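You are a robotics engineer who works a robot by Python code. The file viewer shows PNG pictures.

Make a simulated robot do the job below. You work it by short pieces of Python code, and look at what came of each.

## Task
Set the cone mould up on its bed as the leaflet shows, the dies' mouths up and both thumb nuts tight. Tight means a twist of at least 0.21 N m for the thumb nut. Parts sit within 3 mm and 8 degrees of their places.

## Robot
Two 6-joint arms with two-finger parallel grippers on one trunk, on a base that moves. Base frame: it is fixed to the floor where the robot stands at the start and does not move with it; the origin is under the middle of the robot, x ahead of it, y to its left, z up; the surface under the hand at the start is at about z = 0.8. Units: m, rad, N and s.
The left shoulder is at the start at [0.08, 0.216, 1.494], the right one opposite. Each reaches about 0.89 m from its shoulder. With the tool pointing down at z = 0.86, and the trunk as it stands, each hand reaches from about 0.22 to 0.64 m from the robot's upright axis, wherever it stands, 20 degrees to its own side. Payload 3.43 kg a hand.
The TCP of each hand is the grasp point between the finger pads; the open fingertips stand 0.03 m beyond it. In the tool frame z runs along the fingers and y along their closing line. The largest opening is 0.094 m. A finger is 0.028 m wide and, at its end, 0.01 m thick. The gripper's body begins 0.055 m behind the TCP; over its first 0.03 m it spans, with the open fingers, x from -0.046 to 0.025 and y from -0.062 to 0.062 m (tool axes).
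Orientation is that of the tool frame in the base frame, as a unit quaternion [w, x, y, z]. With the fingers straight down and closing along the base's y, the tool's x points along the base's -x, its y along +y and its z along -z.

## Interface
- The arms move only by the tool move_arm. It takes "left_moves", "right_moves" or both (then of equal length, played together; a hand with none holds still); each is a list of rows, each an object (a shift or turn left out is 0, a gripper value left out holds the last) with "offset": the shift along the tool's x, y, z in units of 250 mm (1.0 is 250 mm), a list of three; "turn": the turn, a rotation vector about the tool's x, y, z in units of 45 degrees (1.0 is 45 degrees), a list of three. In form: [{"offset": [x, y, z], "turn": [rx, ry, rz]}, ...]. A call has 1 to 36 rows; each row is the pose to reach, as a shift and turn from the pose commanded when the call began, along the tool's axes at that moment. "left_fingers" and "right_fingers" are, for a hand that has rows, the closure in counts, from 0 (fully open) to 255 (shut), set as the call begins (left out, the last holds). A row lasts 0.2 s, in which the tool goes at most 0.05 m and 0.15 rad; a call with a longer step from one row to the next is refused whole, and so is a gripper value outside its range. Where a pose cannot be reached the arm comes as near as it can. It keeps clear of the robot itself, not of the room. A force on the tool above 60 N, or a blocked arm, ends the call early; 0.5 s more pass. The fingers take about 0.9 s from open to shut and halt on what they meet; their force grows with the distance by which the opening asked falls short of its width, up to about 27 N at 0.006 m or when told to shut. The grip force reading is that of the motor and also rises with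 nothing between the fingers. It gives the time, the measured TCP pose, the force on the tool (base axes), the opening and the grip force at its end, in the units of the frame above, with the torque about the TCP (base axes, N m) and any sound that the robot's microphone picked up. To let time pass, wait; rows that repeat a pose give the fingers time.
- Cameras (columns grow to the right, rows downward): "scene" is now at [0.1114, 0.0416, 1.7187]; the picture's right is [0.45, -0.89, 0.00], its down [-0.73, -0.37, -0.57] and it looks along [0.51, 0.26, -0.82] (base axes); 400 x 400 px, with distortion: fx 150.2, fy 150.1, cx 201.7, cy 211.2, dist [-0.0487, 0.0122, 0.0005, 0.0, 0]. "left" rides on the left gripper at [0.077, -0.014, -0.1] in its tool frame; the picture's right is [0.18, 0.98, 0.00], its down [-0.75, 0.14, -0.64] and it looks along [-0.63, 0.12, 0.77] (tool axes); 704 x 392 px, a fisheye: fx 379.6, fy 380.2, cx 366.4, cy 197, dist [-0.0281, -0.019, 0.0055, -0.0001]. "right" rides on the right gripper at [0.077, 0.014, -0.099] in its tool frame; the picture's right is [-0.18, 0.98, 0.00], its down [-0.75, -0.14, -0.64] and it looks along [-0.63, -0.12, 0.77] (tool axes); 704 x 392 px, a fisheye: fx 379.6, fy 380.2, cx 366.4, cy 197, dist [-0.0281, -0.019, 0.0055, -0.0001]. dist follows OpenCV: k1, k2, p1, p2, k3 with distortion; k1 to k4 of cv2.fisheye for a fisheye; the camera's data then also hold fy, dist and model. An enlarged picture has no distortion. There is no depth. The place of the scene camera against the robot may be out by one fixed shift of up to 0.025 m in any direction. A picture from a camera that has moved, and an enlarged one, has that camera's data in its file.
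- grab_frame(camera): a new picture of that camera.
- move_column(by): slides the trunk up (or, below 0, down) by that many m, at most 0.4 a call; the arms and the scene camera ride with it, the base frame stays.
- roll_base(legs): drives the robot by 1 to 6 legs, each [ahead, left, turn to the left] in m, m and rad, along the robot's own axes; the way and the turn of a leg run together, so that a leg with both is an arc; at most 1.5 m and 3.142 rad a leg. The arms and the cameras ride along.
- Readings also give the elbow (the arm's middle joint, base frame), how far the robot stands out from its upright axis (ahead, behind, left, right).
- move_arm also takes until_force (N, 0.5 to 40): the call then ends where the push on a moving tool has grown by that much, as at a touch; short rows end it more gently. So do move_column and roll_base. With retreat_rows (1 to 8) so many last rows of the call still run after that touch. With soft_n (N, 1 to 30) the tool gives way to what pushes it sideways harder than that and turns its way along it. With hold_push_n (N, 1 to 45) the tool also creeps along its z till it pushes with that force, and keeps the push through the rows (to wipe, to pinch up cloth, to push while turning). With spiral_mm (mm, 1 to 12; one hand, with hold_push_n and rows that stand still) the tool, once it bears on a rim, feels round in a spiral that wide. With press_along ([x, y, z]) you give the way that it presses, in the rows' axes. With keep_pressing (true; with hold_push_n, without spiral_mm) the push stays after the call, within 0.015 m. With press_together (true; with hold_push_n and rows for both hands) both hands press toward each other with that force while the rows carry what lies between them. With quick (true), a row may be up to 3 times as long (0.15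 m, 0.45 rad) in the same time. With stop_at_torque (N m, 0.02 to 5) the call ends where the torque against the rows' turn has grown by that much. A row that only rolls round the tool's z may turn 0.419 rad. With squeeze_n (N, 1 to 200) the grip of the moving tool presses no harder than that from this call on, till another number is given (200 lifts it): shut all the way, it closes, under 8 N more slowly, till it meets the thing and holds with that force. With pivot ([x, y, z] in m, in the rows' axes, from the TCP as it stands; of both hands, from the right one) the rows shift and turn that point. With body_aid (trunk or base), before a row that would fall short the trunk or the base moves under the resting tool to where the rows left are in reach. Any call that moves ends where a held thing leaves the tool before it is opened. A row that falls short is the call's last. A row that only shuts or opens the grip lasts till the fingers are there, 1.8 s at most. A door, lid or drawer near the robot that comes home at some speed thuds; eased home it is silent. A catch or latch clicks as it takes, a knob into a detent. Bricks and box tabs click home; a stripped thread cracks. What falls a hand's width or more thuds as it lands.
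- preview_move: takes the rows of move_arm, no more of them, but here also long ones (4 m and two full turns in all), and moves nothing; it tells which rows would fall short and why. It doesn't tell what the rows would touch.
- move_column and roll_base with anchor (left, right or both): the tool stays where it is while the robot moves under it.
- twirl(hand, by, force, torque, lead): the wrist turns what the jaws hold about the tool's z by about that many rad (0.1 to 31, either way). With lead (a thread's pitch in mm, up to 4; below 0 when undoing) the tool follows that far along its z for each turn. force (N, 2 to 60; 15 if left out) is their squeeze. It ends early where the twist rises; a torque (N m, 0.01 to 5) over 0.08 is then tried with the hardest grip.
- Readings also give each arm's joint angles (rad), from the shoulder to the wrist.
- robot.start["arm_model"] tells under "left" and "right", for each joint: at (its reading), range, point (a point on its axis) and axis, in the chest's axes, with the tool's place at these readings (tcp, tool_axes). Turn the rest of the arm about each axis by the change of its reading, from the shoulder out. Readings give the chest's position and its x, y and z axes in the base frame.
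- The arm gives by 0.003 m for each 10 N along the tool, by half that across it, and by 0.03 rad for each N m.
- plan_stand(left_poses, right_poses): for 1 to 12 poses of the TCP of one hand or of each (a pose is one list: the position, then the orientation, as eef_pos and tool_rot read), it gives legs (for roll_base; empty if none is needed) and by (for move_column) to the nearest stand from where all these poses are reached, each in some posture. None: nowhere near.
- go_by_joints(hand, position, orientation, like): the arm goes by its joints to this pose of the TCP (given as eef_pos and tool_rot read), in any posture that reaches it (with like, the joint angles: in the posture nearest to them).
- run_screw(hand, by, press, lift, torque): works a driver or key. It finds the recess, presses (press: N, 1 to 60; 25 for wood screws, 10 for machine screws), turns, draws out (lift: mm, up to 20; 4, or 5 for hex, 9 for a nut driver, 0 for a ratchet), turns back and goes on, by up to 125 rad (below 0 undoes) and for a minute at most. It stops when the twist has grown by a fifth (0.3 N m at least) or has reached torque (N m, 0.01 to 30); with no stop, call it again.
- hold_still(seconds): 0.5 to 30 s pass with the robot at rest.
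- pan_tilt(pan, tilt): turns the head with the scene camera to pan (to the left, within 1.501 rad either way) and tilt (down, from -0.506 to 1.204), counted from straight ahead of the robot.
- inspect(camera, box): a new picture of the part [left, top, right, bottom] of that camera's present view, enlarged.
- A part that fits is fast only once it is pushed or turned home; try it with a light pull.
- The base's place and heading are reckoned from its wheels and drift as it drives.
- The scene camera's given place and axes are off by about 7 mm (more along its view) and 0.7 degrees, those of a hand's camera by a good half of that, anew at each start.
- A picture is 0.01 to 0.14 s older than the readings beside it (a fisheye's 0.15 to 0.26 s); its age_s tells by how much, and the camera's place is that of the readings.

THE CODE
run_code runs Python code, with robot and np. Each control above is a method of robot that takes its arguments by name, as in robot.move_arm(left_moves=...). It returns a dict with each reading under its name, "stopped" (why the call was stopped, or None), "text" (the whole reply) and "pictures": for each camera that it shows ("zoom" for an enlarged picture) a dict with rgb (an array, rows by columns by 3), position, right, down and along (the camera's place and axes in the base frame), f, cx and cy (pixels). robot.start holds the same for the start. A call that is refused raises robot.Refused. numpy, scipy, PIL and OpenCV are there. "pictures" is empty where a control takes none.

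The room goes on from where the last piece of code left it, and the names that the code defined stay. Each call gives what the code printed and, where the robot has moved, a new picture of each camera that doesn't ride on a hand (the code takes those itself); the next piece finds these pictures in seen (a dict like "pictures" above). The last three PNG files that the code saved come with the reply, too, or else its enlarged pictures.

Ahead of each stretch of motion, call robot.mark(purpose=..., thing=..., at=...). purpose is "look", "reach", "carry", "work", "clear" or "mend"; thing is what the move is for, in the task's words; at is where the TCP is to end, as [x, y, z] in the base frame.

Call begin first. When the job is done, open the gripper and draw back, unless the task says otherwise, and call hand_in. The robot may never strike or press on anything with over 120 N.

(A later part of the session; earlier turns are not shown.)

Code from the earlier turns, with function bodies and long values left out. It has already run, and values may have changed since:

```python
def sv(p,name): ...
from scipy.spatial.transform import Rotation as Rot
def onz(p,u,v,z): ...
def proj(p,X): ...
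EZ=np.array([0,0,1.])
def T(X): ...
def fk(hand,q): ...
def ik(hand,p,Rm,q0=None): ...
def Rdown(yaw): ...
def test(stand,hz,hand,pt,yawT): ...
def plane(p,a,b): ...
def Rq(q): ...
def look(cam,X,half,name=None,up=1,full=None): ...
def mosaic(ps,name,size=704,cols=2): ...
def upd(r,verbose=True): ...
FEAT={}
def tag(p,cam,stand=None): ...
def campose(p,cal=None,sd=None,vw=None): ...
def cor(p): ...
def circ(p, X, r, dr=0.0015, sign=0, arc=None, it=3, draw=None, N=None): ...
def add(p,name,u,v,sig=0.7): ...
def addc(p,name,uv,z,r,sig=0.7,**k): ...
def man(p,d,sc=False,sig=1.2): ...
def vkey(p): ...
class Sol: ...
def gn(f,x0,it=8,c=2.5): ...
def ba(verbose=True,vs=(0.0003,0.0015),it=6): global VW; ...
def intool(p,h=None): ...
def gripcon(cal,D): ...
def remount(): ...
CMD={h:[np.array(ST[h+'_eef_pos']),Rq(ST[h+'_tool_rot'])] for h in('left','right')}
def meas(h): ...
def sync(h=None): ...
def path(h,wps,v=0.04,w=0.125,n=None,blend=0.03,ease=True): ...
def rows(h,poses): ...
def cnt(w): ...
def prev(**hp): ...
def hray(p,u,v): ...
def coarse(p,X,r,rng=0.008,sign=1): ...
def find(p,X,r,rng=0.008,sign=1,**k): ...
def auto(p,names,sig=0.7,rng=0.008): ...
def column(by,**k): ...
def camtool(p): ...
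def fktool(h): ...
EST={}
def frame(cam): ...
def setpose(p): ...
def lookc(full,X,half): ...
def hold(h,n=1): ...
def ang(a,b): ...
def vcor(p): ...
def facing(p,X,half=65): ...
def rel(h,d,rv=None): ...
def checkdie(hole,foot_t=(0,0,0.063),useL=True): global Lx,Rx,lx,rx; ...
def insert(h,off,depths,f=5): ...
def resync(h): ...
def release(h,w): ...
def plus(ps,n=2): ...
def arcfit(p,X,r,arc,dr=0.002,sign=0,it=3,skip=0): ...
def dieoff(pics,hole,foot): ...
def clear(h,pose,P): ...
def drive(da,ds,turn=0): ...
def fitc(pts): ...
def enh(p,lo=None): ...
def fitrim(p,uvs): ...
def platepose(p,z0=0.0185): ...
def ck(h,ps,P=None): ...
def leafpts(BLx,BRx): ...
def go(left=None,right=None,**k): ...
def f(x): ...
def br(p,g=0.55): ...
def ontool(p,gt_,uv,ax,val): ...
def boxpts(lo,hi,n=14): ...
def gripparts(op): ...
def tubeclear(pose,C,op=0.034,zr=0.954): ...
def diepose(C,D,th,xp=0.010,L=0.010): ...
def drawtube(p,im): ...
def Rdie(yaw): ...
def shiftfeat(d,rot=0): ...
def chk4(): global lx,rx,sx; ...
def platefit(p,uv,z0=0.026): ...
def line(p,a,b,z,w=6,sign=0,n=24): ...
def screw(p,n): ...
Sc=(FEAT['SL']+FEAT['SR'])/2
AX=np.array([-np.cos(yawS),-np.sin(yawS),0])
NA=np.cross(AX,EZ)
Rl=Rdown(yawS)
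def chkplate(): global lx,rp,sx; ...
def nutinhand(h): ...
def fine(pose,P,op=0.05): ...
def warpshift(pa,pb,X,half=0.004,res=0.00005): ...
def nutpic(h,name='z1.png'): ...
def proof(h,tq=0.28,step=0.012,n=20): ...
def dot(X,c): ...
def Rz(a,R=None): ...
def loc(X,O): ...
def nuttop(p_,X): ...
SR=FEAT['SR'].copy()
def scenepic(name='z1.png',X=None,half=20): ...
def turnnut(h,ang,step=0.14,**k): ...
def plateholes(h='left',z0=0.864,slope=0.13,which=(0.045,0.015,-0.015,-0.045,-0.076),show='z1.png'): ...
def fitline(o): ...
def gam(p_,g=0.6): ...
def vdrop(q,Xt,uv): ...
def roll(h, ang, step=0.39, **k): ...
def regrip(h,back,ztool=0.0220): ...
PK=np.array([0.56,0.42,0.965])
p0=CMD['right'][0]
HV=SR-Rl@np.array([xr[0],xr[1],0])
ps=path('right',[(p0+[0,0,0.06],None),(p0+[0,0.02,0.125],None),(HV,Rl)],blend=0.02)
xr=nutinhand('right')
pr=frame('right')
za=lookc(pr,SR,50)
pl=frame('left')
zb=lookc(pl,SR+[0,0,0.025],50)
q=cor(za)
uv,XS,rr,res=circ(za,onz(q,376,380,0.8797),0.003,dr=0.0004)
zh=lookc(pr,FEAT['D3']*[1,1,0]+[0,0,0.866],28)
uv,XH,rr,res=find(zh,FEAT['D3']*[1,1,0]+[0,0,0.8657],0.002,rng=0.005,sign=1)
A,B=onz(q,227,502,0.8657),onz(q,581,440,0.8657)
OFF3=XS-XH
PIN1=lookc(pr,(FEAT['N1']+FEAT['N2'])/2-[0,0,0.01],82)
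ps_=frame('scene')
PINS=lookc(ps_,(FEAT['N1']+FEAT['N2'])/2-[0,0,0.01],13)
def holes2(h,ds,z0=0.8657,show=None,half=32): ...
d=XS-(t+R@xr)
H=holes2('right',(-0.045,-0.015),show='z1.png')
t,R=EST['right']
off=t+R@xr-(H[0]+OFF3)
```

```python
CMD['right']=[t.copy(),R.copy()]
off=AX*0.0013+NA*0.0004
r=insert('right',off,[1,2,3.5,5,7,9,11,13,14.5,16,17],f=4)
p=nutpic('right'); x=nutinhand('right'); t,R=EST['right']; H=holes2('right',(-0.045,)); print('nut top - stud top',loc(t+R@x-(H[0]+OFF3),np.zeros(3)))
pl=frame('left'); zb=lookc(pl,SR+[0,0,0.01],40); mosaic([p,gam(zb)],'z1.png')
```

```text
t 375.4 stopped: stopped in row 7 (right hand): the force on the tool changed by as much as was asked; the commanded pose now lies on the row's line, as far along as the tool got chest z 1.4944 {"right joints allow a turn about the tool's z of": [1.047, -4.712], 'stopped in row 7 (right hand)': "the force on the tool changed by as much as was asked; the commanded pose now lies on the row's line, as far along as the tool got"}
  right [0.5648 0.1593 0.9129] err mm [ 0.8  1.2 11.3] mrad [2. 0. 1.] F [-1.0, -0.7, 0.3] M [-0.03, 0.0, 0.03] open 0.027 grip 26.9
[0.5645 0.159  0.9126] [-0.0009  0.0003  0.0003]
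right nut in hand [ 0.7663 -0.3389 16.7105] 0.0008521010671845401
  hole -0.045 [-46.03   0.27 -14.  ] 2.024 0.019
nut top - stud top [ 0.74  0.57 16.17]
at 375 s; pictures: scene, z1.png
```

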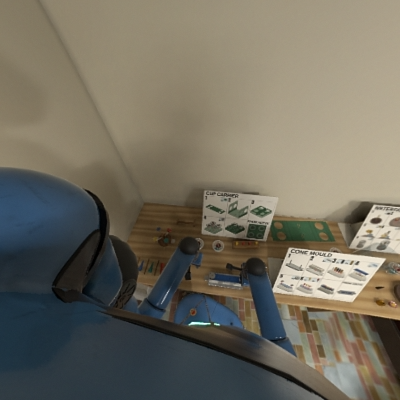

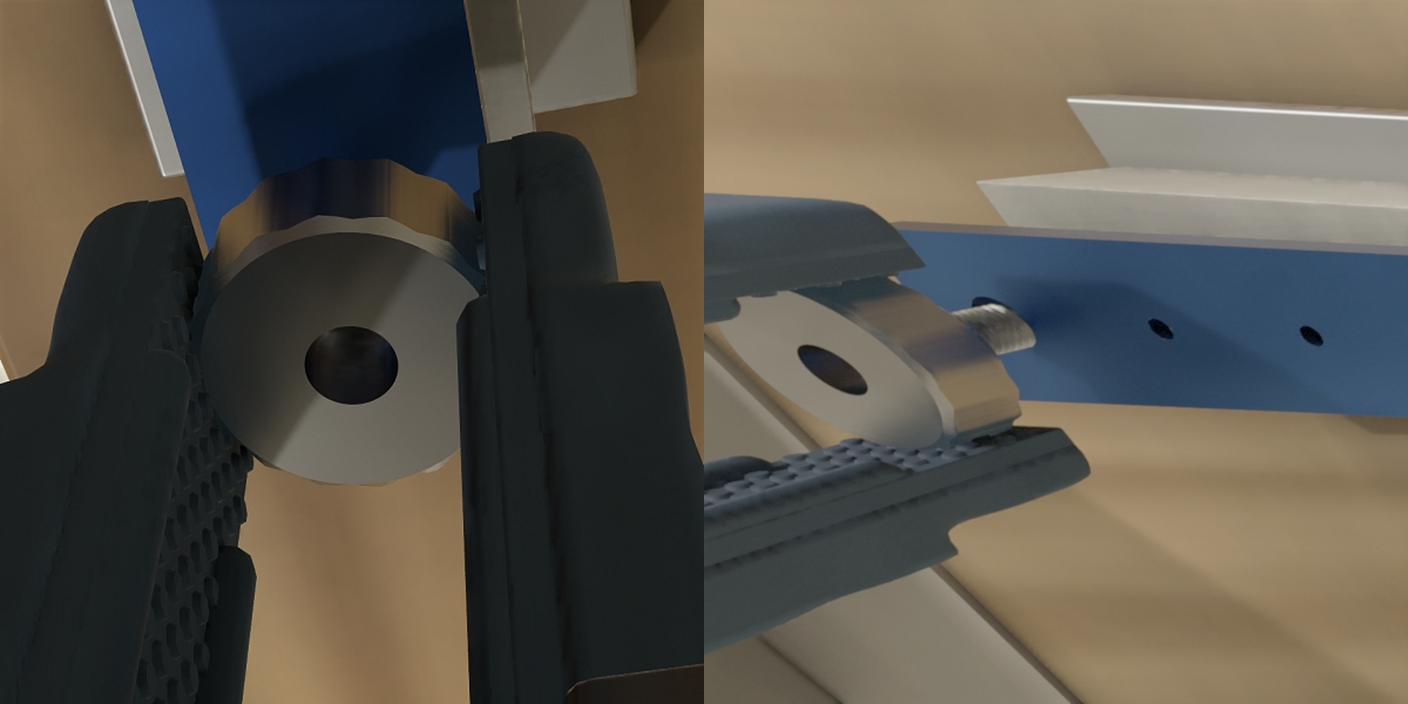

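```python
CMD['right']=[t.copy(),R.copy()]
off=AX*0.0009+NA*0.0007
r=insert('right',off,[-0.3,0,1,2.5,4,5.5,7,8.5,10],f=5)
p=nutpic('right'); x=nutinhand('right'); t,R=EST['right']; H=holes2('right',(-0.045,)); print('nut top - stud top',loc(t+R@x-(H[0]+OFF3),np.zeros(3)))
pl=frame('left'); zb=lookc(pl,SR+[0,0,0.01],40); mosaic([p,gam(zb)],'z1.png')
```

```text
t 378.0 stopped: stopped in row 9 (right hand): the force on the tool changed by as much as was asked; the commanded pose now lies on the row's line, as far along as the tool got chest z 1.4944 {"right joints allow a turn about the tool's z of": [1.047, -4.712], 'stopped in row 9 (right hand)': "the force on the tool changed by as much as was asked; the commanded pose now lies on the row's line, as far along as the tool got"}
  right [0.5641 0.1588 0.904 ] err mm [0.2 0.7 1.4] mrad [ 1. -0.  1.] F [-0.3, -0.1, 0.2] M [-0.03, 0.01, 0.01] open 0.027 grip 27.5
[0.5639 0.1581 0.9044] [-0.0009 -0.0012 -0.0009]
right nut in hand [ 0.8315 -0.3387 16.7926] 0.0004905687666883866
  hole -0.045 [-46.11   0.16 -14.  ] 2.038 0.019
nut top - stud top [ 0.03 -0.01  7.91]
at 378 s; pictures: scene, z1.png
```

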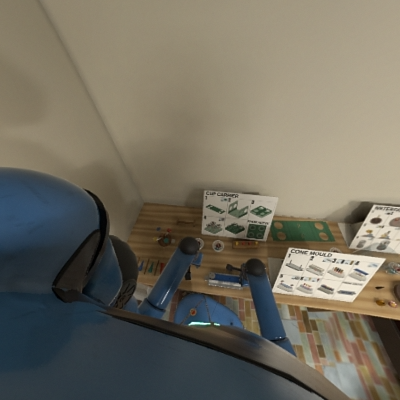

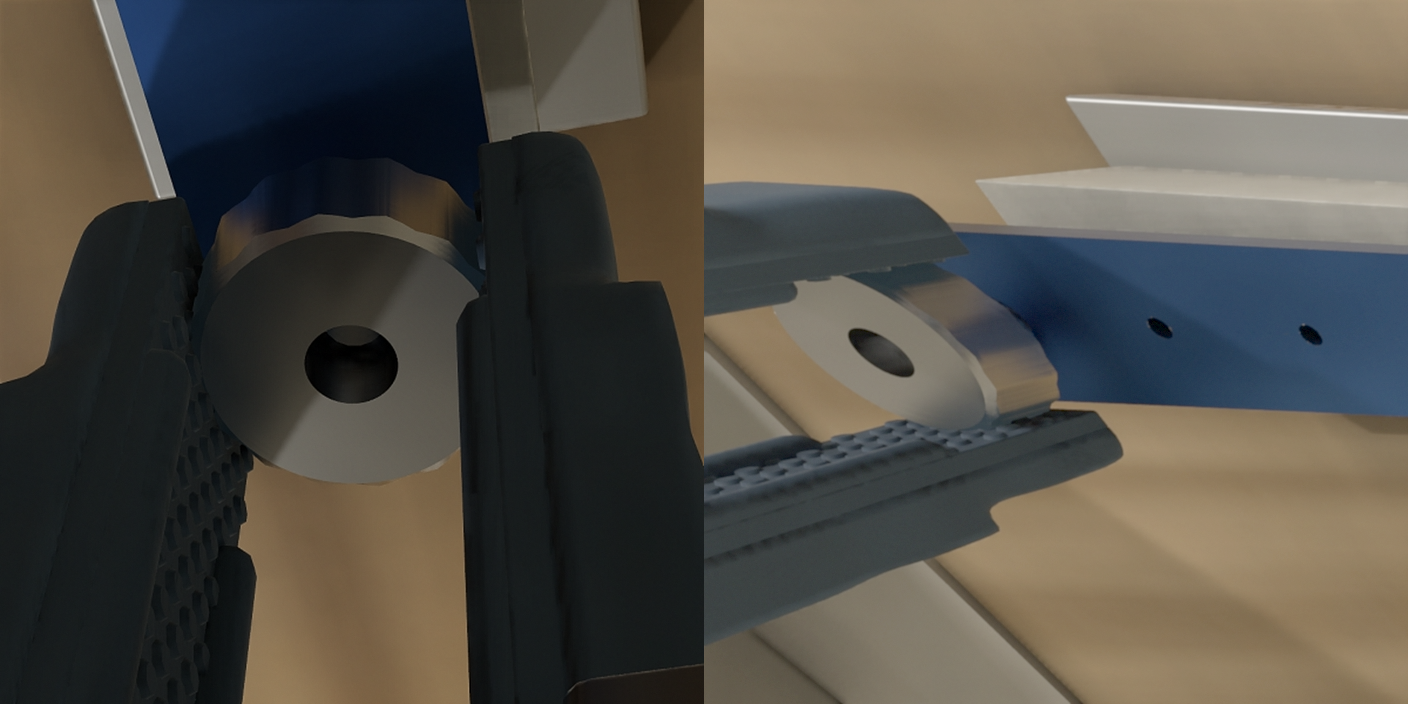

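```python
robot.mark(purpose='work',thing='right thumb nut',at=[0.5639,0.1585,0.901])
def studdepth(h):
    # how far the stud's end lies under the nut's top, from the hand camera
    F_=frame(h); t,R=EST[h]; x=nutinhand(h); t,R=EST[h]; p_=lookc(F_,t+R@x,45); q=cor(p_); c=q['position']; dbg=p_['rgb'].copy()
    w,O,rr,res=circ(p_,t+R@x,0.004365,dr=0.0005,draw=dbg); back=(O-c)*[1,1,0]; a0=np.degrees(np.arctan2(back[1],back[0])); best=None
    for dep in np.arange(0.5,7.6,1.0):
        w,X,r2,res=circ(p_,O-EZ*dep*1e-3,0.003,dr=0.0004,arc=(a0-60,a0+60),it=2); Xs=c+(X-c)*((O-c)@back)/((X-c)@back); sc=res+abs(r2-0.003)*1e3
        if best is None or sc<best[0]: best=(sc,(O-Xs)[2]*1e3+(0.003-r2)*1e3*1.6,r2)
    print(h,'stud under nut top mm',best); return p_
r=robot.twirl(hand='right',by=12.5,force=15,lead=1.25); upd(r,False); print(r['text'][-120:]); print(r['right_eef_pos'],r['right_opening'],r['right_contact_force'])
p=studdepth('right'); print(EST['right'][0],Rot.from_matrix(EST['right'][1]@Rl.T).as_rotvec())
pl=frame('left'); zb=lookc(pl,SR+[0,0,0.0],40); mosaic([p,gam(zb)],'z1.png')
```

```text
0.0002], [0.2047, 0.9788, -0.0001], [0.0002, 0.0, 1.0]]
head pan, tilt: [0.473, 0.962]
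fingers rolled: 12.497
strokes: 5
[0.5651, 0.16, 0.9006] 0.0425 [-0.2, 0.4, 0.8]
right nut in hand [-0.064  -0.3835 16.6399] 0.0004516372426916111
right stud under nut top mm (np.float64(0.03091967145503775), np.float64(5.3929228136321505), np.float64(0.0030115356164137465))
[0.5639 0.1592 0.901 ] [-0.007  -0.0034  0.0612]
at 408 s; pictures: scene, z1.png
```

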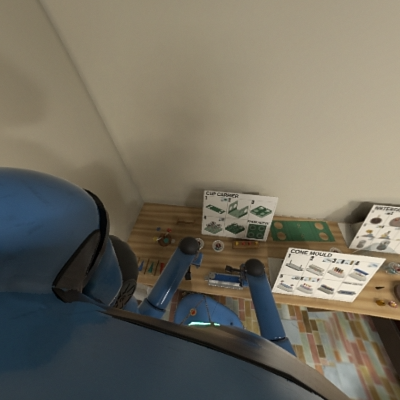

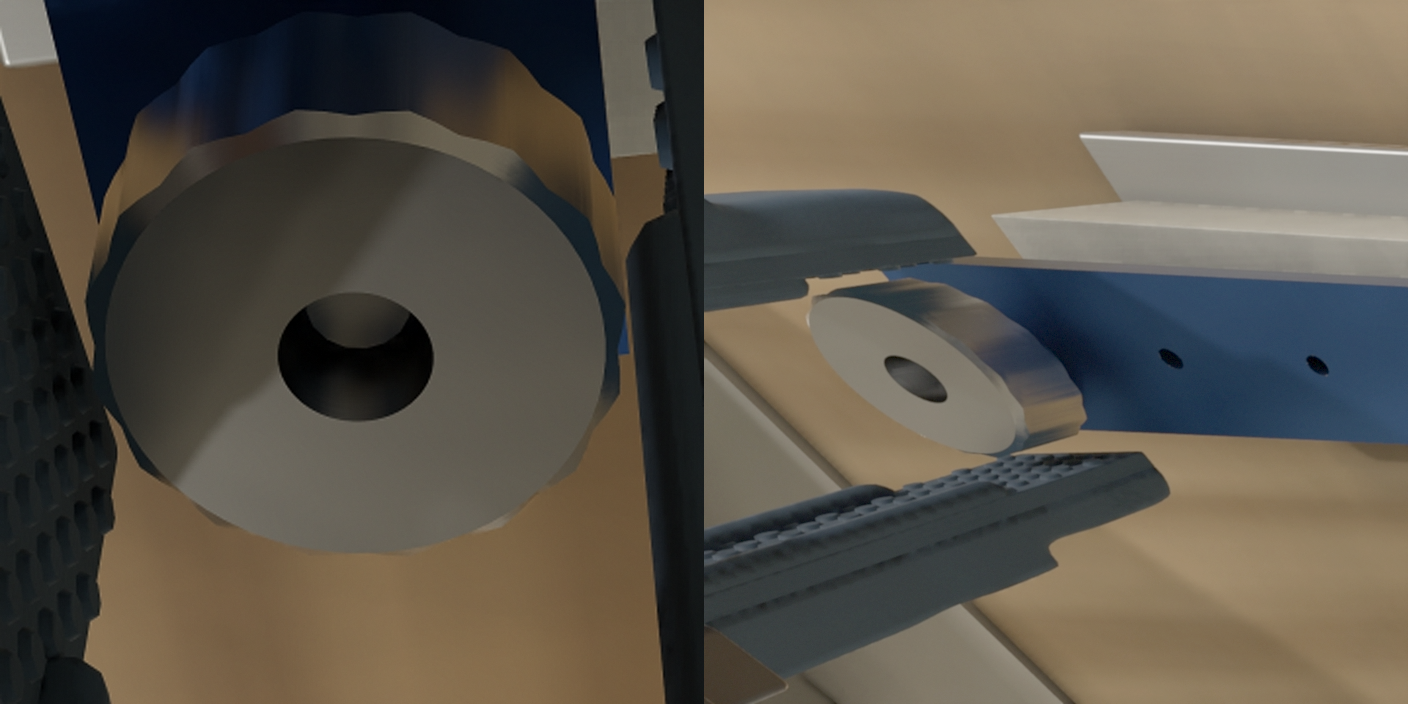

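```python
t,R=EST['right']; CMD['right']=[t.copy(),R.copy()]
r=go(right=[(t+[-0.0003,0,0.004],Rz(0.06))],right_fingers=cnt(0.039),gain=0)
def grip_nut(h,ztool=0.021):
    go(**{h:hold(h,1)},gain=0)
    x=nutinhand(h); t,R=EST[h]; CMD[h]=[t.copy(),R.copy()]
    assert np.linalg.norm(x[:2])<0.0045 and abs(x[2]-ztool)<0.005
    d=R@np.array([x[0]*0.7,x[1]*0.7,(x[2]-ztool)*0.7])
    return go(**{h:plus([rel(h,d)],3),h+'_fingers':255},squeeze_n=200,gain=0.2)
roll('right',-4.45); grip_nut('right'); r=roll('right',5.4,step=0.3,stop_at_torque=0.25); p=studdepth('right')
assert r['stopped'] is None
release('right',0.039); roll('right',-5.4); grip_nut('right'); r=roll('right',5.4,step=0.3,stop_at_torque=0.25)
release('right',0.039); p=studdepth('right')
pl=frame('left'); zb=lookc(pl,Sc+AX*0.02,70); mosaic([p,gam(zb)],'z1.png')
```

```text
t 408.8 stopped: None chest z 1.4944 {"right joints allow a turn about the tool's z of": [1.222, -4.712]}
  right [0.5628 0.1585 0.9046] err mm [-0.8 -0.7 -0.4] mrad [ 2. -1.  1.] F [0.1, 0.6, 0.3] M [0.0, 0.01, 0.01] open 0.0394 grip 0.1
roll -4.45 t 411.7 None [0.5636, 0.1581, 0.9056] F [0.3, 0.8, -0.2] M [0.0, -0.03, -0.03] 0.0394 [5.585, -0.175]
t 412.0 stopped: None chest z 1.4944 {'left_mean force': [0.16, 0.12, 0.14], 'right_mean force': [-0.03, 0.34, -0.11], "right joints allow a turn about the tool's z of": [5.585, -0.175]}
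  right [0.5632 0.1573 0.9074] err mm [-0.4 -1.9  2.4] mrad [4. 4. 1.] F [0.5, -0.2, 0.3] M [0.02, 0.0, 0.03] open 0.0394 grip 0.0
right nut in hand [ 0.1932 -1.8849 21.5798] 0.018778893272237106
t 412.9 stopped: None chest z 1.4944 {'left_mean force': [-0.39, 0.03, 0.05], 'right_mean force': [-0.11, -0.42, -0.21], "right joints allow a turn about the tool's z of": [5.585, -0.175]}
  right [0.5633 0.1588 0.9052] err mm [-0.1 -0.4 -1.6] mrad [ 0.  0. -0.] F [-0.4, -1.3, 0.5] M [-0.01, -0.02, -0.01] open 0.0288 grip 26.9
roll 5.4 t 417.1 None [0.5637, 0.159, 0.9037] F [0.5, -2.0, 0.0] M [-0.01, 0.0, 0.01] 0.0288 [0.175, -5.585]
right nut in hand [-0.0329 -0.3105 19.871 ] 0.0006672651609290065
right stud under nut top mm (np.float64(0.021720741830075045), np.float64(4.359058211092568), np.float64(0.003009613483012248))
t 418.6 stopped: None chest z 1.4943 {'left_mean force': [0.28, -0.12, -0.26], 'right_mean force': [0.13, -1.01, -1.61], "right joints allow a turn about the tool's z of": [0.175, -5.585]}
  right [0.5636 0.1597 0.9074] err mm [0.2 0.6 1. ] mrad [-5. -2. -3.] F [0.1, -0.8, -0.9] M [0.01, -0.05, -0.03] open 0.0388 grip 0.1
roll -5.4 t 421.9 None [0.5632, 0.16, 0.9071] F [-0.1, 0.6, 0.1] M [-0.02, 0.01, -0.03] 0.0388 [5.585, -0.175]
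t 422.2 stopped: None chest z 1.4943 {'left_mean force': [-0.45, 0.34, -0.28], 'right_mean force': [0.56, -0.09, 0.18], "right joints allow a turn about the tool's z of": [5.585, -0.175]}
  right [0.5632 0.1599 0.9071] err mm [-0.2  0.8  0.7] mrad [ 0. -4.  2.] F [0.3, 0.7, 0.5] M [-0.02, -0.01, -0.01] open 0.0388 grip 0.2
right nut in hand [ 0.4049  0.7041 20.9419] 0.018771943472508344
t 423.6 stopped: None chest z 1.4942 {'left_mean force': [-0.22, 0.1, -0.24], 'right_mean force': [-0.07, -2.86, 0.51], "right joints allow a turn about the tool's z of": [5.585, -0.175]}
  right [0.5634 0.1592 0.9065] err mm [ 0.8 -0.1  1.2] mrad [-3. -0. -2.] F [0.1, -3.2, 0.0] M [-0.07, 0.02, -0.02] open 0.0289 grip 27.0
roll 5.4 t 427.9 None [0.5628, 0.1586, 0.9043] F [-2.4, -2.5, 0.8] M [-0.06, -0.05, 0.02] 0.0289 [0.175, -5.585]
t 429.0 stopped: None chest z 1.4957 {'left_mean force': [0.06, -0.36, 0.17], 'right_mean force': [-0.35, -0.78, -1.0], "right joints allow a turn about the tool's z of": [0.175, -5.585]}
  right [0.5651 0.1602 0.9051] err mm [ 2.4  0.9 -0.5] mrad [-1.  3. -0.] F [0.4, 0.0, -0.7] M [0.04, -0.02, -0.01] open 0.0395 grip 0.0
right nut in hand [-1.2664 -0.2135 22.5807] 0.0006890983799000445
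right stud under nut top mm (np.float64(0.03002866424082649), np.float64(3.242512315035085), np.float64(0.0029874473687027153))
at 429 s; pictures: scene, z1.png
```

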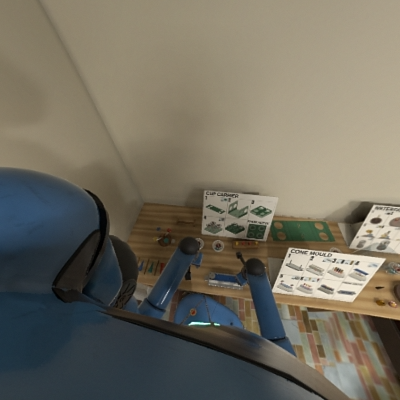

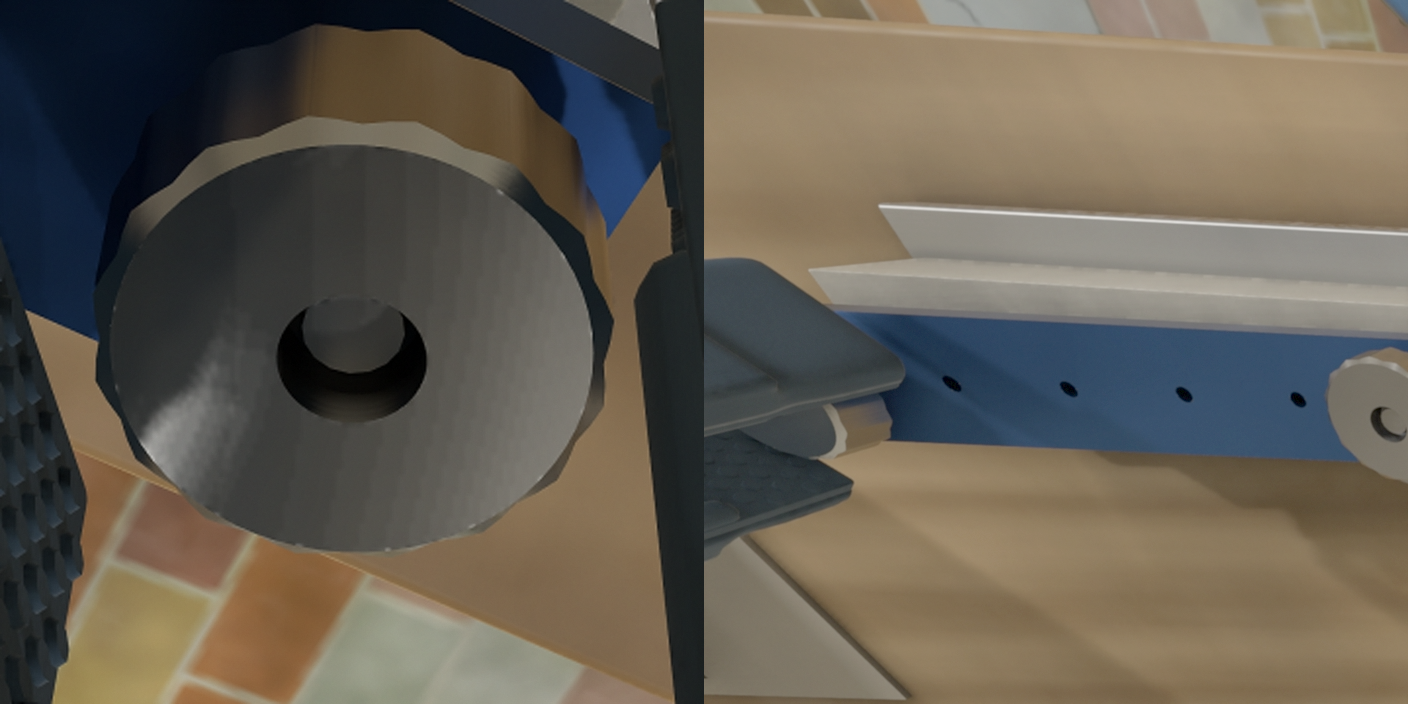

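```python
roll('right',-5.4); r0=grip_nut('right',0.020)
r=roll('right',3.0,step=0.1,stop_at_torque=0.2); print(r['text'][-200:])
p=studdepth('right'); print(Rot.from_matrix(EST['right'][1]@Rl.T).as_rotvec())
pl=frame('left'); zb2=lookc(pl,Sc+AX*0.02,70); mosaic([p,gam(zb2)],'z1.png')
```

```text
roll -5.4 t 432.4 None [0.5636, 0.1591, 0.9066] F [0.3, 0.9, 0.1] M [0.01, 0.0, 0.03] 0.0395 [5.585, -0.175]
t 432.7 stopped: None chest z 1.4957 {'left_mean force': [0.14, 0.12, 0.02], 'right_mean force': [0.08, 0.3, 0.23], "right joints allow a turn about the tool's z of": [5.585, -0.175]}
  right [0.5637 0.1591 0.9064] err mm [ 1.  -0.2  0.8] mrad [4. 4. 2.] F [-0.9, 0.5, -0.1] M [-0.01, 0.01, -0.04] open 0.0395 grip 0.1
right nut in hand [-0.3191 -0.9902 22.3849] 0.0008514141225384082
t 433.6 stopped: None chest z 1.4957 {'left_mean force': [-0.09, -0.19, -0.06], 'right_mean force': [-0.29, -0.82, 1.17], "right joints allow a turn about the tool's z of": [5.585, -0.175]}
  right [0.5642 0.1589 0.9053] err mm [ 1.1 -0.2  1.4] mrad [-1. -1. -3.] F [0.3, -0.9, 1.8] M [-0.02, 0.02, -0.02] open 0.029 grip 26.5
roll 3.0 t 439.5 stopped in row 23 (right hand): the torque grew by the amount asked; the commanded pose is now the measured one [0.5645, 0.1591, 0.9053] F [0.1, -1.6, 0.1] M [0.11, -0.06, -0.18] 0.0268 [3.491, -2.443]
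8, -0.2048, 0.0], [0.2048, 0.9788, 0.0], [0.0, 0.0, 1.0]]
head pan, tilt: [0.473, 0.962]
stopped in row 23 (right hand): the torque grew by the amount asked; the commanded pose is now the measured one
right nut in hand [-0.326  -0.3922 21.3035] 0.001716611659548662
right stud under nut top mm (np.float64(0.01837116118655617), np.float64(2.915927518228893), np.float64(0.0029984659973637615))
[-0.0028 -0.0012  2.3189]
at 440 s; pictures: scene, z1.png
```

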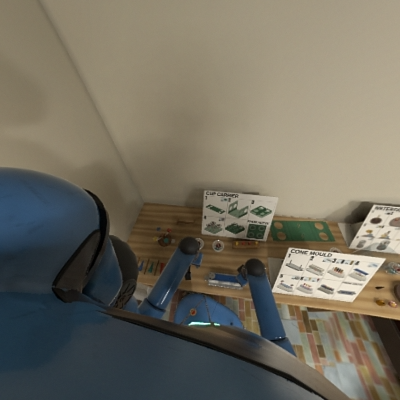

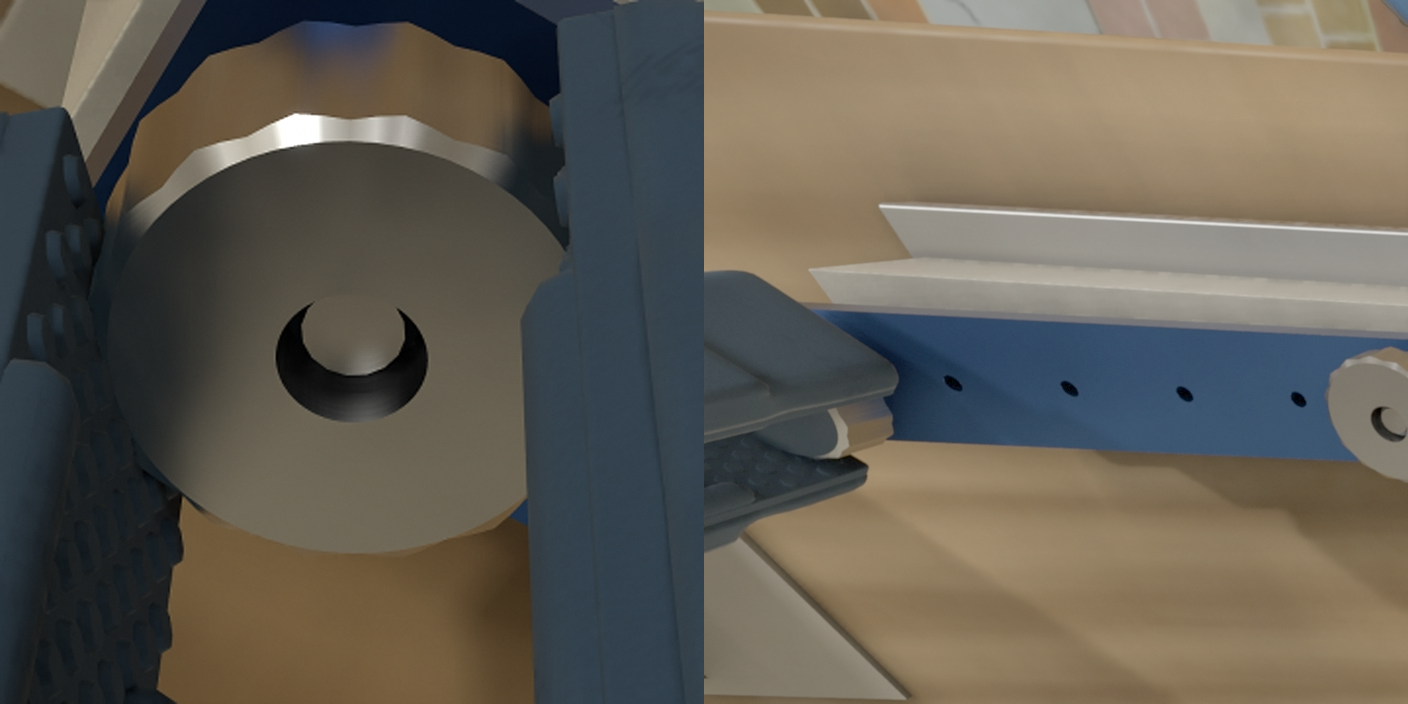

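```python
print([k for k in r if 'sound' in k or 'hear' in k])
def proof2(h,target=0.28,step=0.006,nmax=25):
    for i in range(nmax):
        rw=dict(offset=[0,0,0],turn=[0,0,step/(np.pi/4)])
        r=robot.move_arm(**{h+'_moves':[rw,rw]}); upd(r,False); M=r[h+'_torque'][2]
        print(i,r['t'],r['stopped'],'Mz',M,'j7',r[h+'_joint angles'][6],r[h+'_contact_force'],r[h+'_opening'],[ (k,r[k]) for k in r if 'sound' in k or 'hear' in k])
        if M>=target: break
    return r
PR0=p
r=proof2('right',nmax=10)
p=studdepth('right'); mosaic([PR0,p],'z1.png')
```

```text
[]
0 440.1 None Mz 0.09 j7 -0.492 [-2.4, -3.5, 1.1] 0.0268 []
1 440.6 None Mz 0.05 j7 -0.49 [-0.9, -2.6, 0.8] 0.0268 []
2 441.1 None Mz 0.19 j7 -0.487 [0.3, -4.4, 1.5] 0.0268 []
3 441.6 None Mz 0.16 j7 -0.485 [0.2, -3.7, 1.3] 0.0268 []
4 442.1 None Mz 0.23 j7 -0.475 [1.1, -3.0, 1.6] 0.0268 []
5 442.7 None Mz 0.22 j7 -0.469 [1.2, -2.4, 0.4] 0.0268 []
6 443.2 None Mz 0.24 j7 -0.461 [0.8, -1.8, -1.2] 0.0268 []
7 444.1 None Mz 0.18 j7 -0.456 [-0.7, -0.2, 0.0] 0.0268 []
8 444.8 None Mz 0.24 j7 -0.45 [3.6, -2.9, -2.8] 0.0268 []
9 445.3 None Mz 0.3 j7 -0.45 [0.2, 0.3, -0.6] 0.0268 []
right nut in hand [-0.2497 -0.3859 21.2746] 0.0012378793840389646
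right stud under nut top mm (np.float64(0.025459581558650222), np.float64(2.8999729157688092), np.float64(0.003008036599951433))
at 445 s; pictures: scene, z1.png
```

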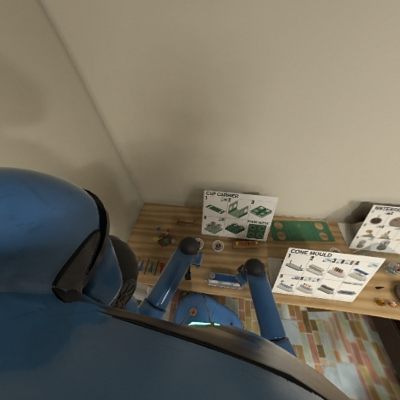

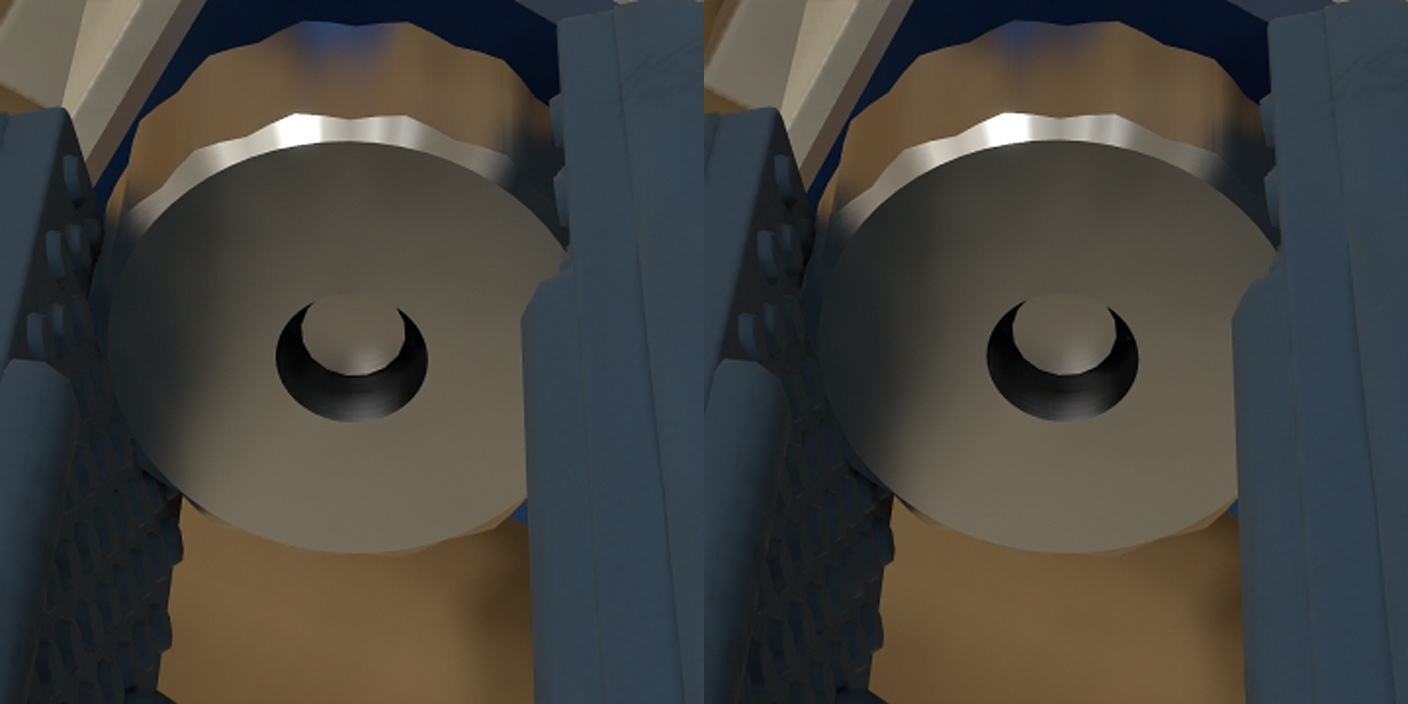

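```python
def tighten(h,target=0.33,step=0.02,n=3,nmax=6):
    for i in range(nmax):
        r=robot.move_arm(**{h+'_moves':[dict(offset=[0,0,0],turn=[0,0,step*(k+1)/(np.pi/4)]) for k in range(n)]}); upd(r,False); M=r[h+'_torque'][2]
        print(i,r['t'],r['stopped'],'Mz',M,'j7',r[h+'_joint angles'][6],r[h+'_contact_force'],r[h+'_opening'],[ (k,r[k]) for k in r if 'sound' in k or 'hear' in k])
        if M>=target: break
    return r
r=tighten('right',0.31,nmax=3)
p1=studdepth('right'); mosaic([p,p1],'z1.png')
```

```text
0 446.2 None Mz 0.32 j7 -0.391 [-0.7, 0.6, -0.3] 0.0268 []
right nut in hand [-0.2637 -0.3864 21.3116] 0.017428804235375666
right stud under nut top mm (np.float64(0.02388327662730303), np.float64(2.9068733383256635), np.float64(0.0030048580899289237))
at 446 s; pictures: scene, z1.png
```

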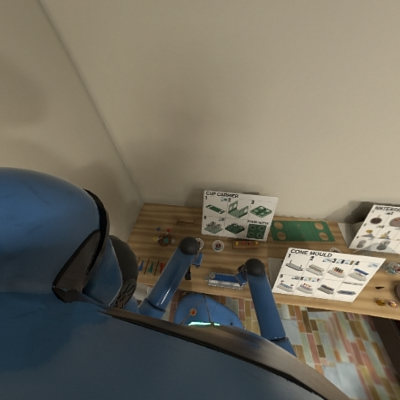

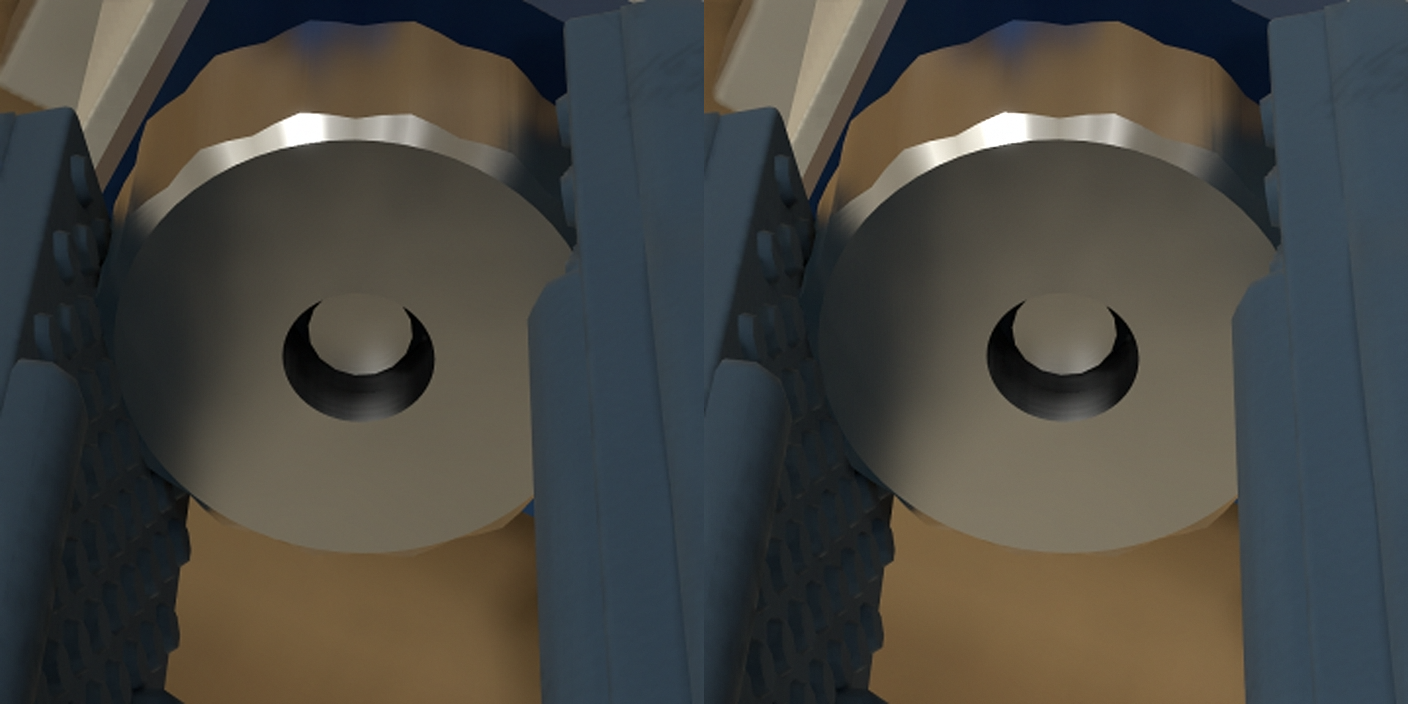

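```python
resync('right'); release('right',0.040)
a=Rot.from_matrix(EST['right'][1]@Rl.T).as_rotvec()[2]; print(a); roll('right',-(np.pi+0.05-a))
NL=np.array([0.5432,0.3100,0.9040])
robot.mark(purpose='reach',thing='left thumb nut',at=NL.tolist())
resync('left')
ps=path('left',[(NL+[0.002,0.025,0.05],Rz(0.4)),(NL+[0,0,0.034],Rz(0.35)),(NL,None)],v=0.03,blend=0.012)
r=go(left=plus(ps,2))
PL0=studdepth('left'); sv(PL0,'z1.png'); ps_=frame('scene'); sv(lookc(ps_,Sc,50),'z2.png')
```

```text
t 447.3 stopped: None chest z 1.4951 {'left_mean force': [-0.13, -0.03, -0.04], 'right_mean force': [-0.07, -0.01, -0.87], "right joints allow a turn about the tool's z of": [3.316, -2.618]}
  right [0.5641 0.1591 0.9057] err mm [ 0.5 -0.4  1.3] mrad [-0. -0. -8.] F [-0.6, 0.3, -0.6] M [-0.05, -0.03, 0.01] open 0.0401 grip 0.0
2.220912697726627
roll -0.970679955863166 t 448.3 None [0.5642, 0.159, 0.9056] F [-0.4, 0.3, 0.0] M [-0.01, -0.01, 0.01] 0.0401 [4.363, -1.571]
t 451.4 stopped: None chest z 1.4951 {'left_mean force': [0.26, 0.15, -0.09], 'right_mean force': [0.0, -0.55, -0.15], "left joints allow a turn about the tool's z of": [2.618, -3.316]}
  left [0.5453 0.3092 0.9048] err mm [ 2.1 -0.8  0.8] mrad [-3.  2. -2.] F [-1.1, 1.2, 0.2] M [0.01, -0.01, -0.01] open 0.045 grip 0.1
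left nut in hand [ 0.04   -0.8246 21.1344] 0.0010641883239799477
left stud under nut top mm (np.float64(0.043388058657330184), np.float64(2.899287236475149), np.float64(0.0030252169200738013))
at 451 s; pictures: scene, z1.png, z2.png
```

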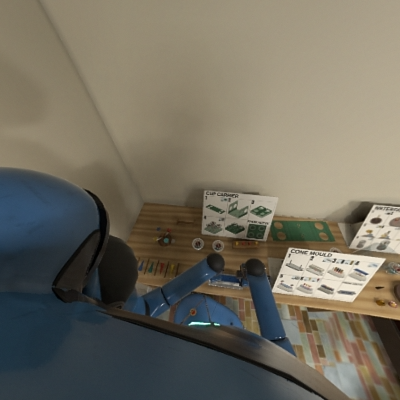

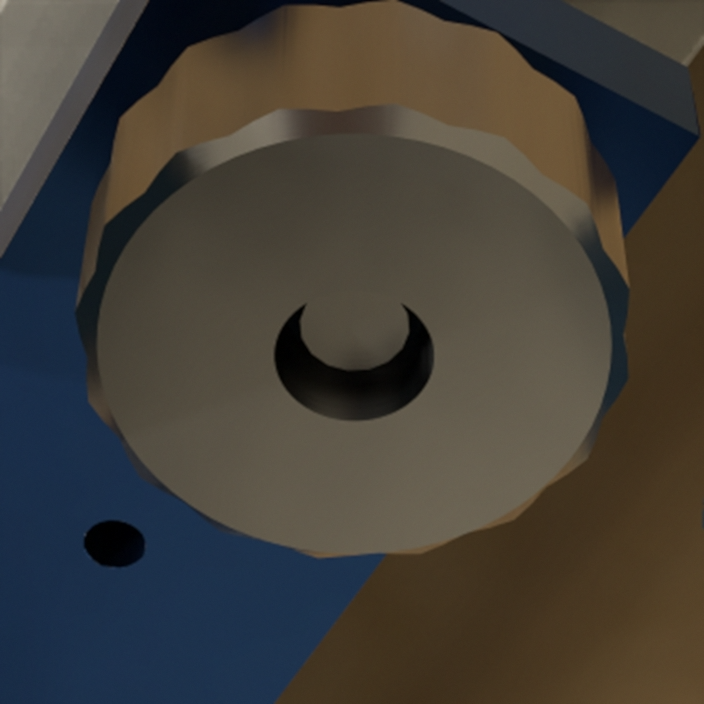

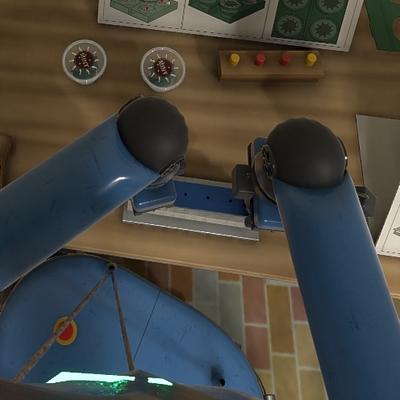

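```python
robot.mark(purpose='work',thing='left thumb nut',at=NL.tolist())
x=nutinhand('left'); t,R=EST['left']; CMD['left']=[t.copy(),R.copy()]
d=R@np.array([x[0]*0.7,x[1]*0.7,0.0005])
r=go(left=plus([rel('left',d)],4),left_fingers=255,squeeze_n=200,gain=0.2)
PL0=studdepth('left'); print(r['left_joint angles'][6])
r=roll('left',0.8,step=0.03,stop_at_torque=0.28); print(r['left_joint angles'][6])
PL1=studdepth('left'); mosaic([PL0,PL1],'z1.png')
```

```text
left nut in hand [ 0.0908 -0.8336 21.0721] 0.020261616621336173
t 453.0 stopped: None chest z 1.495 {'left_mean force': [-2.03, -3.22, 0.33], 'right_mean force': [-0.03, 0.02, 0.16], "left joints allow a turn about the tool's z of": [2.618, -3.316]}
  left [0.5443 0.3087 0.9042] err mm [ 0.6 -0.6  0.5] mrad [-1. -0.  0.] F [-2.7, -3.2, -0.2] M [-0.01, 0.04, 0.01] open 0.0291 grip 27.2
left nut in hand [ 0.3335  0.1279 20.8546] 0.019621343633711378
left stud under nut top mm (np.float64(0.041675466288225174), np.float64(2.890187541439636), np.float64(0.003023359955747344))
-0.365
roll 0.8 t 460.8 None [0.5434, 0.3109, 0.9037] F [-1.3, 0.2, 0.0] M [0.0, -0.19, 0.14] 0.0271 [1.745, -4.014]
-1.155
left nut in hand [-1.6392  0.1661 21.0683] 0.0010966228721535042
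left stud under nut top mm (np.float64(0.03763584194368865), np.float64(2.8161970193295067), np.float64(0.003021530998660817))
at 461 s; pictures: scene, z1.png
```

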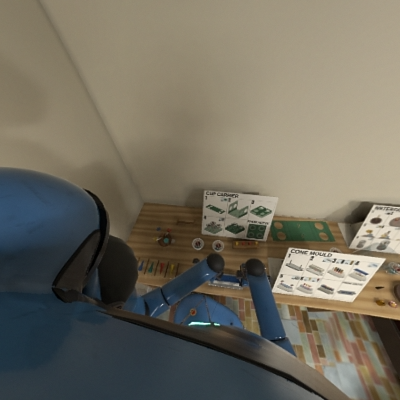

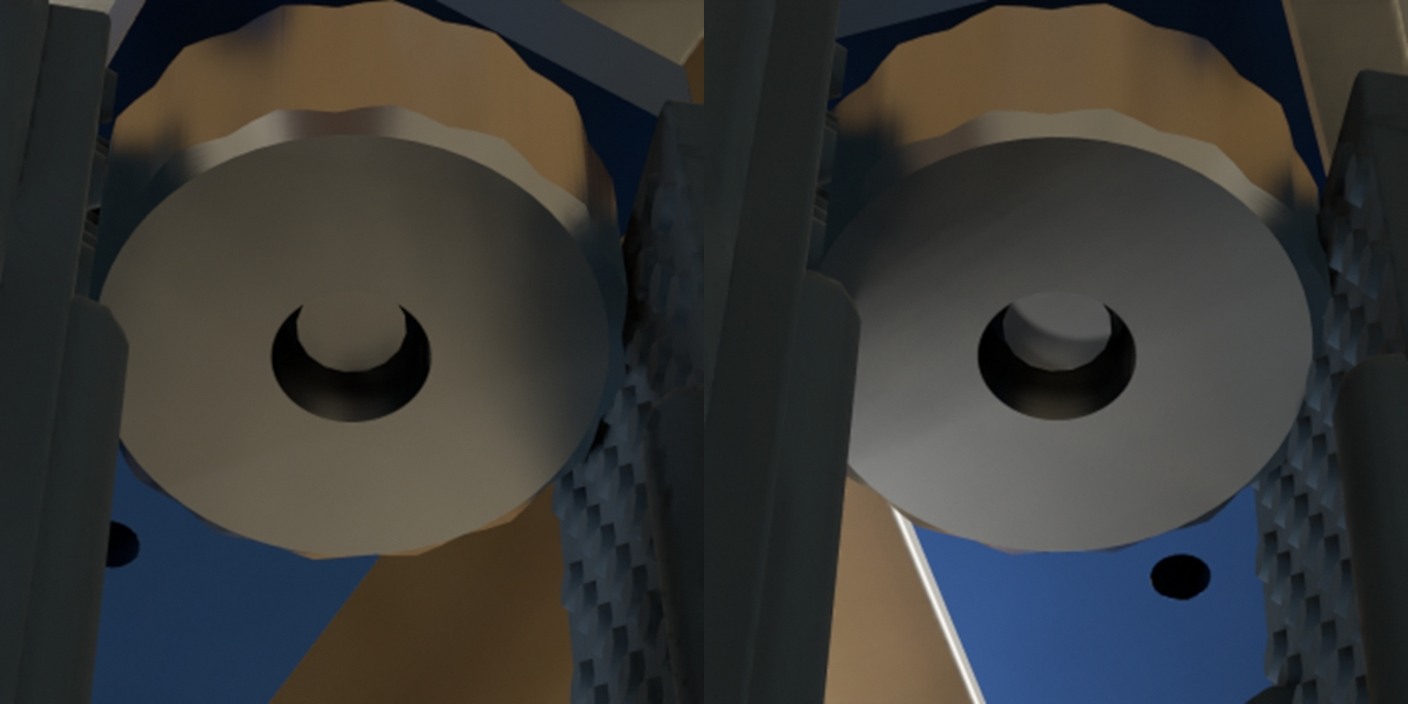

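```python
r=tighten('left',0.31,step=0.025,n=4,nmax=7)
PL2=studdepth('left'); mosaic([PL1,PL2],'z1.png')
```

```text
0 461.9 None Mz 0.29 j7 -1.251 [-2.7, -3.1, -0.5] 0.0271 []
1 463.4 None Mz 0.24 j7 -1.353 [0.5, -0.4, 0.0] 0.0271 []
2 464.9 None Mz 0.2 j7 -1.449 [-1.7, 0.8, -2.0] 0.0272 []
3 466.0 None Mz 0.37 j7 -1.548 [-0.7, -0.8, -2.8] 0.0272 []
left nut in hand [-1.7847  0.181  21.2371] 0.0024638197627597017
left stud under nut top mm (np.float64(0.05258284225844356), np.float64(2.721542288720912), np.float64(0.0030331739049684523))
at 466 s; pictures: scene, z1.png
```

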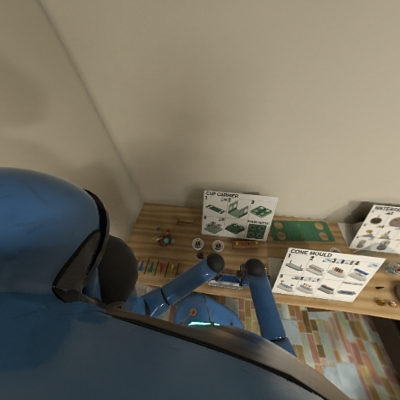

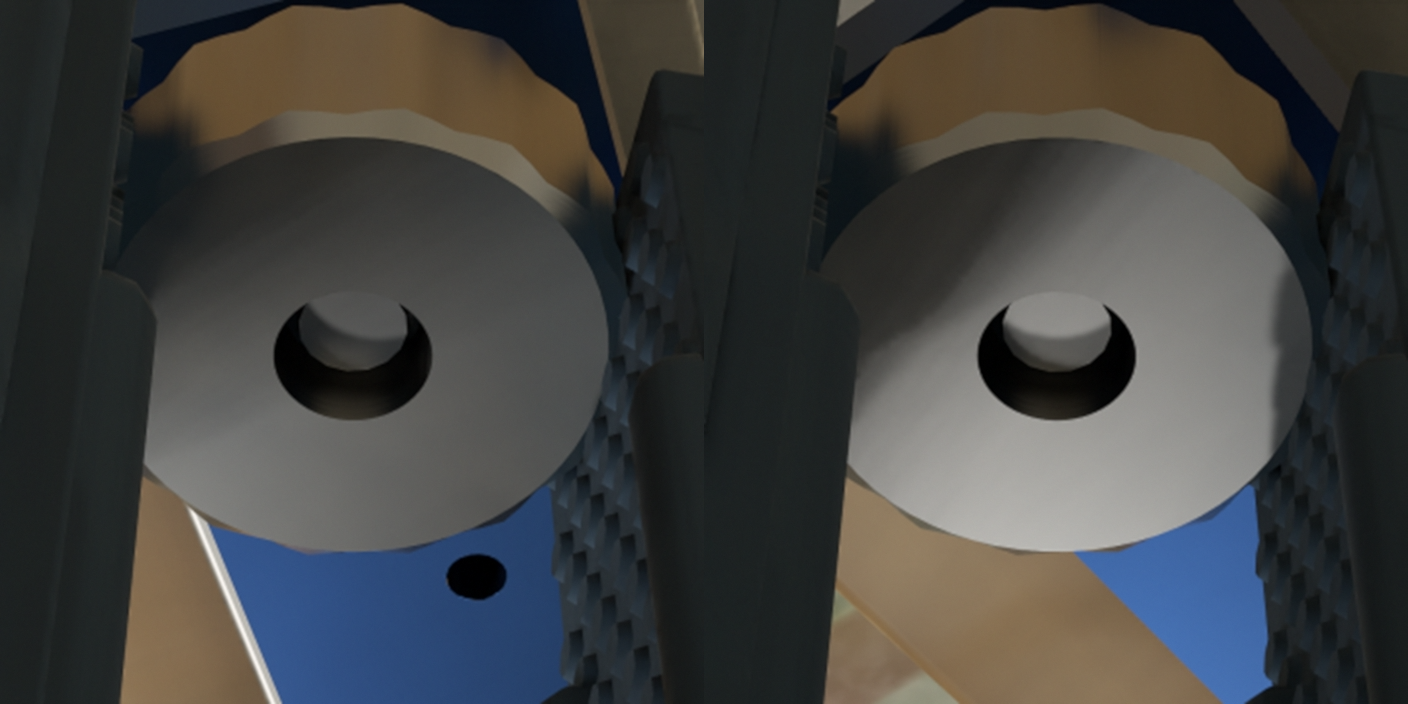

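```python
r=robot.hold_still(seconds=0.5); upd(r)
robot.mark(purpose='work',thing='right thumb nut',at=[0.5639,0.159,0.904])
x=nutinhand('right'); t,R=EST['right']; CMD['right']=[t.copy(),R.copy()]
d=R@np.array([x[0]*0.7,x[1]*0.7,(x[2]-0.0205)*0.7])
r=go(right=plus([rel('right',d)],3),right_fingers=255,squeeze_n=200,gain=0.2); print(r['left_torque'],r['right_joint angles'][6])
PR0=studdepth('right')
r=roll('right',0.24,step=0.012,stop_at_torque=0.30); print(r['left_torque'],r['right_joint angles'][6])
PR1=studdepth('right'); mosaic([PR0,PR1],'z1.png')
```

```text
t 466.5 stopped: None
  left [0.5437, 0.3109, 0.9037] T [0.5876 0.2169 0.9037] F [0.1, 0.2, -2.1] M [0.17, 0.13, 0.23] open 0.0272 grip 26.8
  right [0.5635, 0.1598, 0.9044] T [0.5821 0.0646 0.9044] F [0.6, -0.1, 0.2] M [0.04, 0.0, -0.01] open 0.0401 grip 0.0
right nut in hand [-0.4191 -0.4069 21.387 ] 0.0010332202926249638
t 467.9 stopped: None chest z 1.4946 {'left_mean force': [-1.2, -0.21, -1.73], 'right_mean force': [-0.23, 0.41, 0.44], "right joints allow a turn about the tool's z of": [4.363, -1.571]}
  right [0.5635 0.1597 0.9041] err mm [-0.7  0.2  0.6] mrad [2. 1. 1.] F [-1.7, 0.0, 0.1] M [0.06, -0.11, -0.04] open 0.0286 grip 27.1
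[0.26, 0.13, 0.2] -1.349
right nut in hand [-0.4781 -0.3344 21.1065] 0.003329224902990594
right stud under nut top mm (np.float64(0.02459736792138835), np.float64(2.941076104745251), np.float64(0.003005632221004445))
roll 0.24 t 472.0 stopped in row 16 (right hand): the torque grew by the amount asked; the commanded pose is now the measured one [0.564, 0.1617, 0.9047] F [-0.7, -0.1, -0.1] M [0.02, -0.26, -0.01] 0.027 [4.189, -1.745]
[0.17, 0.25, 0.14] -1.175
right nut in hand [ 0.6175 -0.3588 21.2909] 0.0002694918286561508
right stud under nut top mm (np.float64(0.021616426143573897), np.float64(2.944119706449918), np.float64(0.002995365774039457))
at 472 s; pictures: scene, z1.png
```

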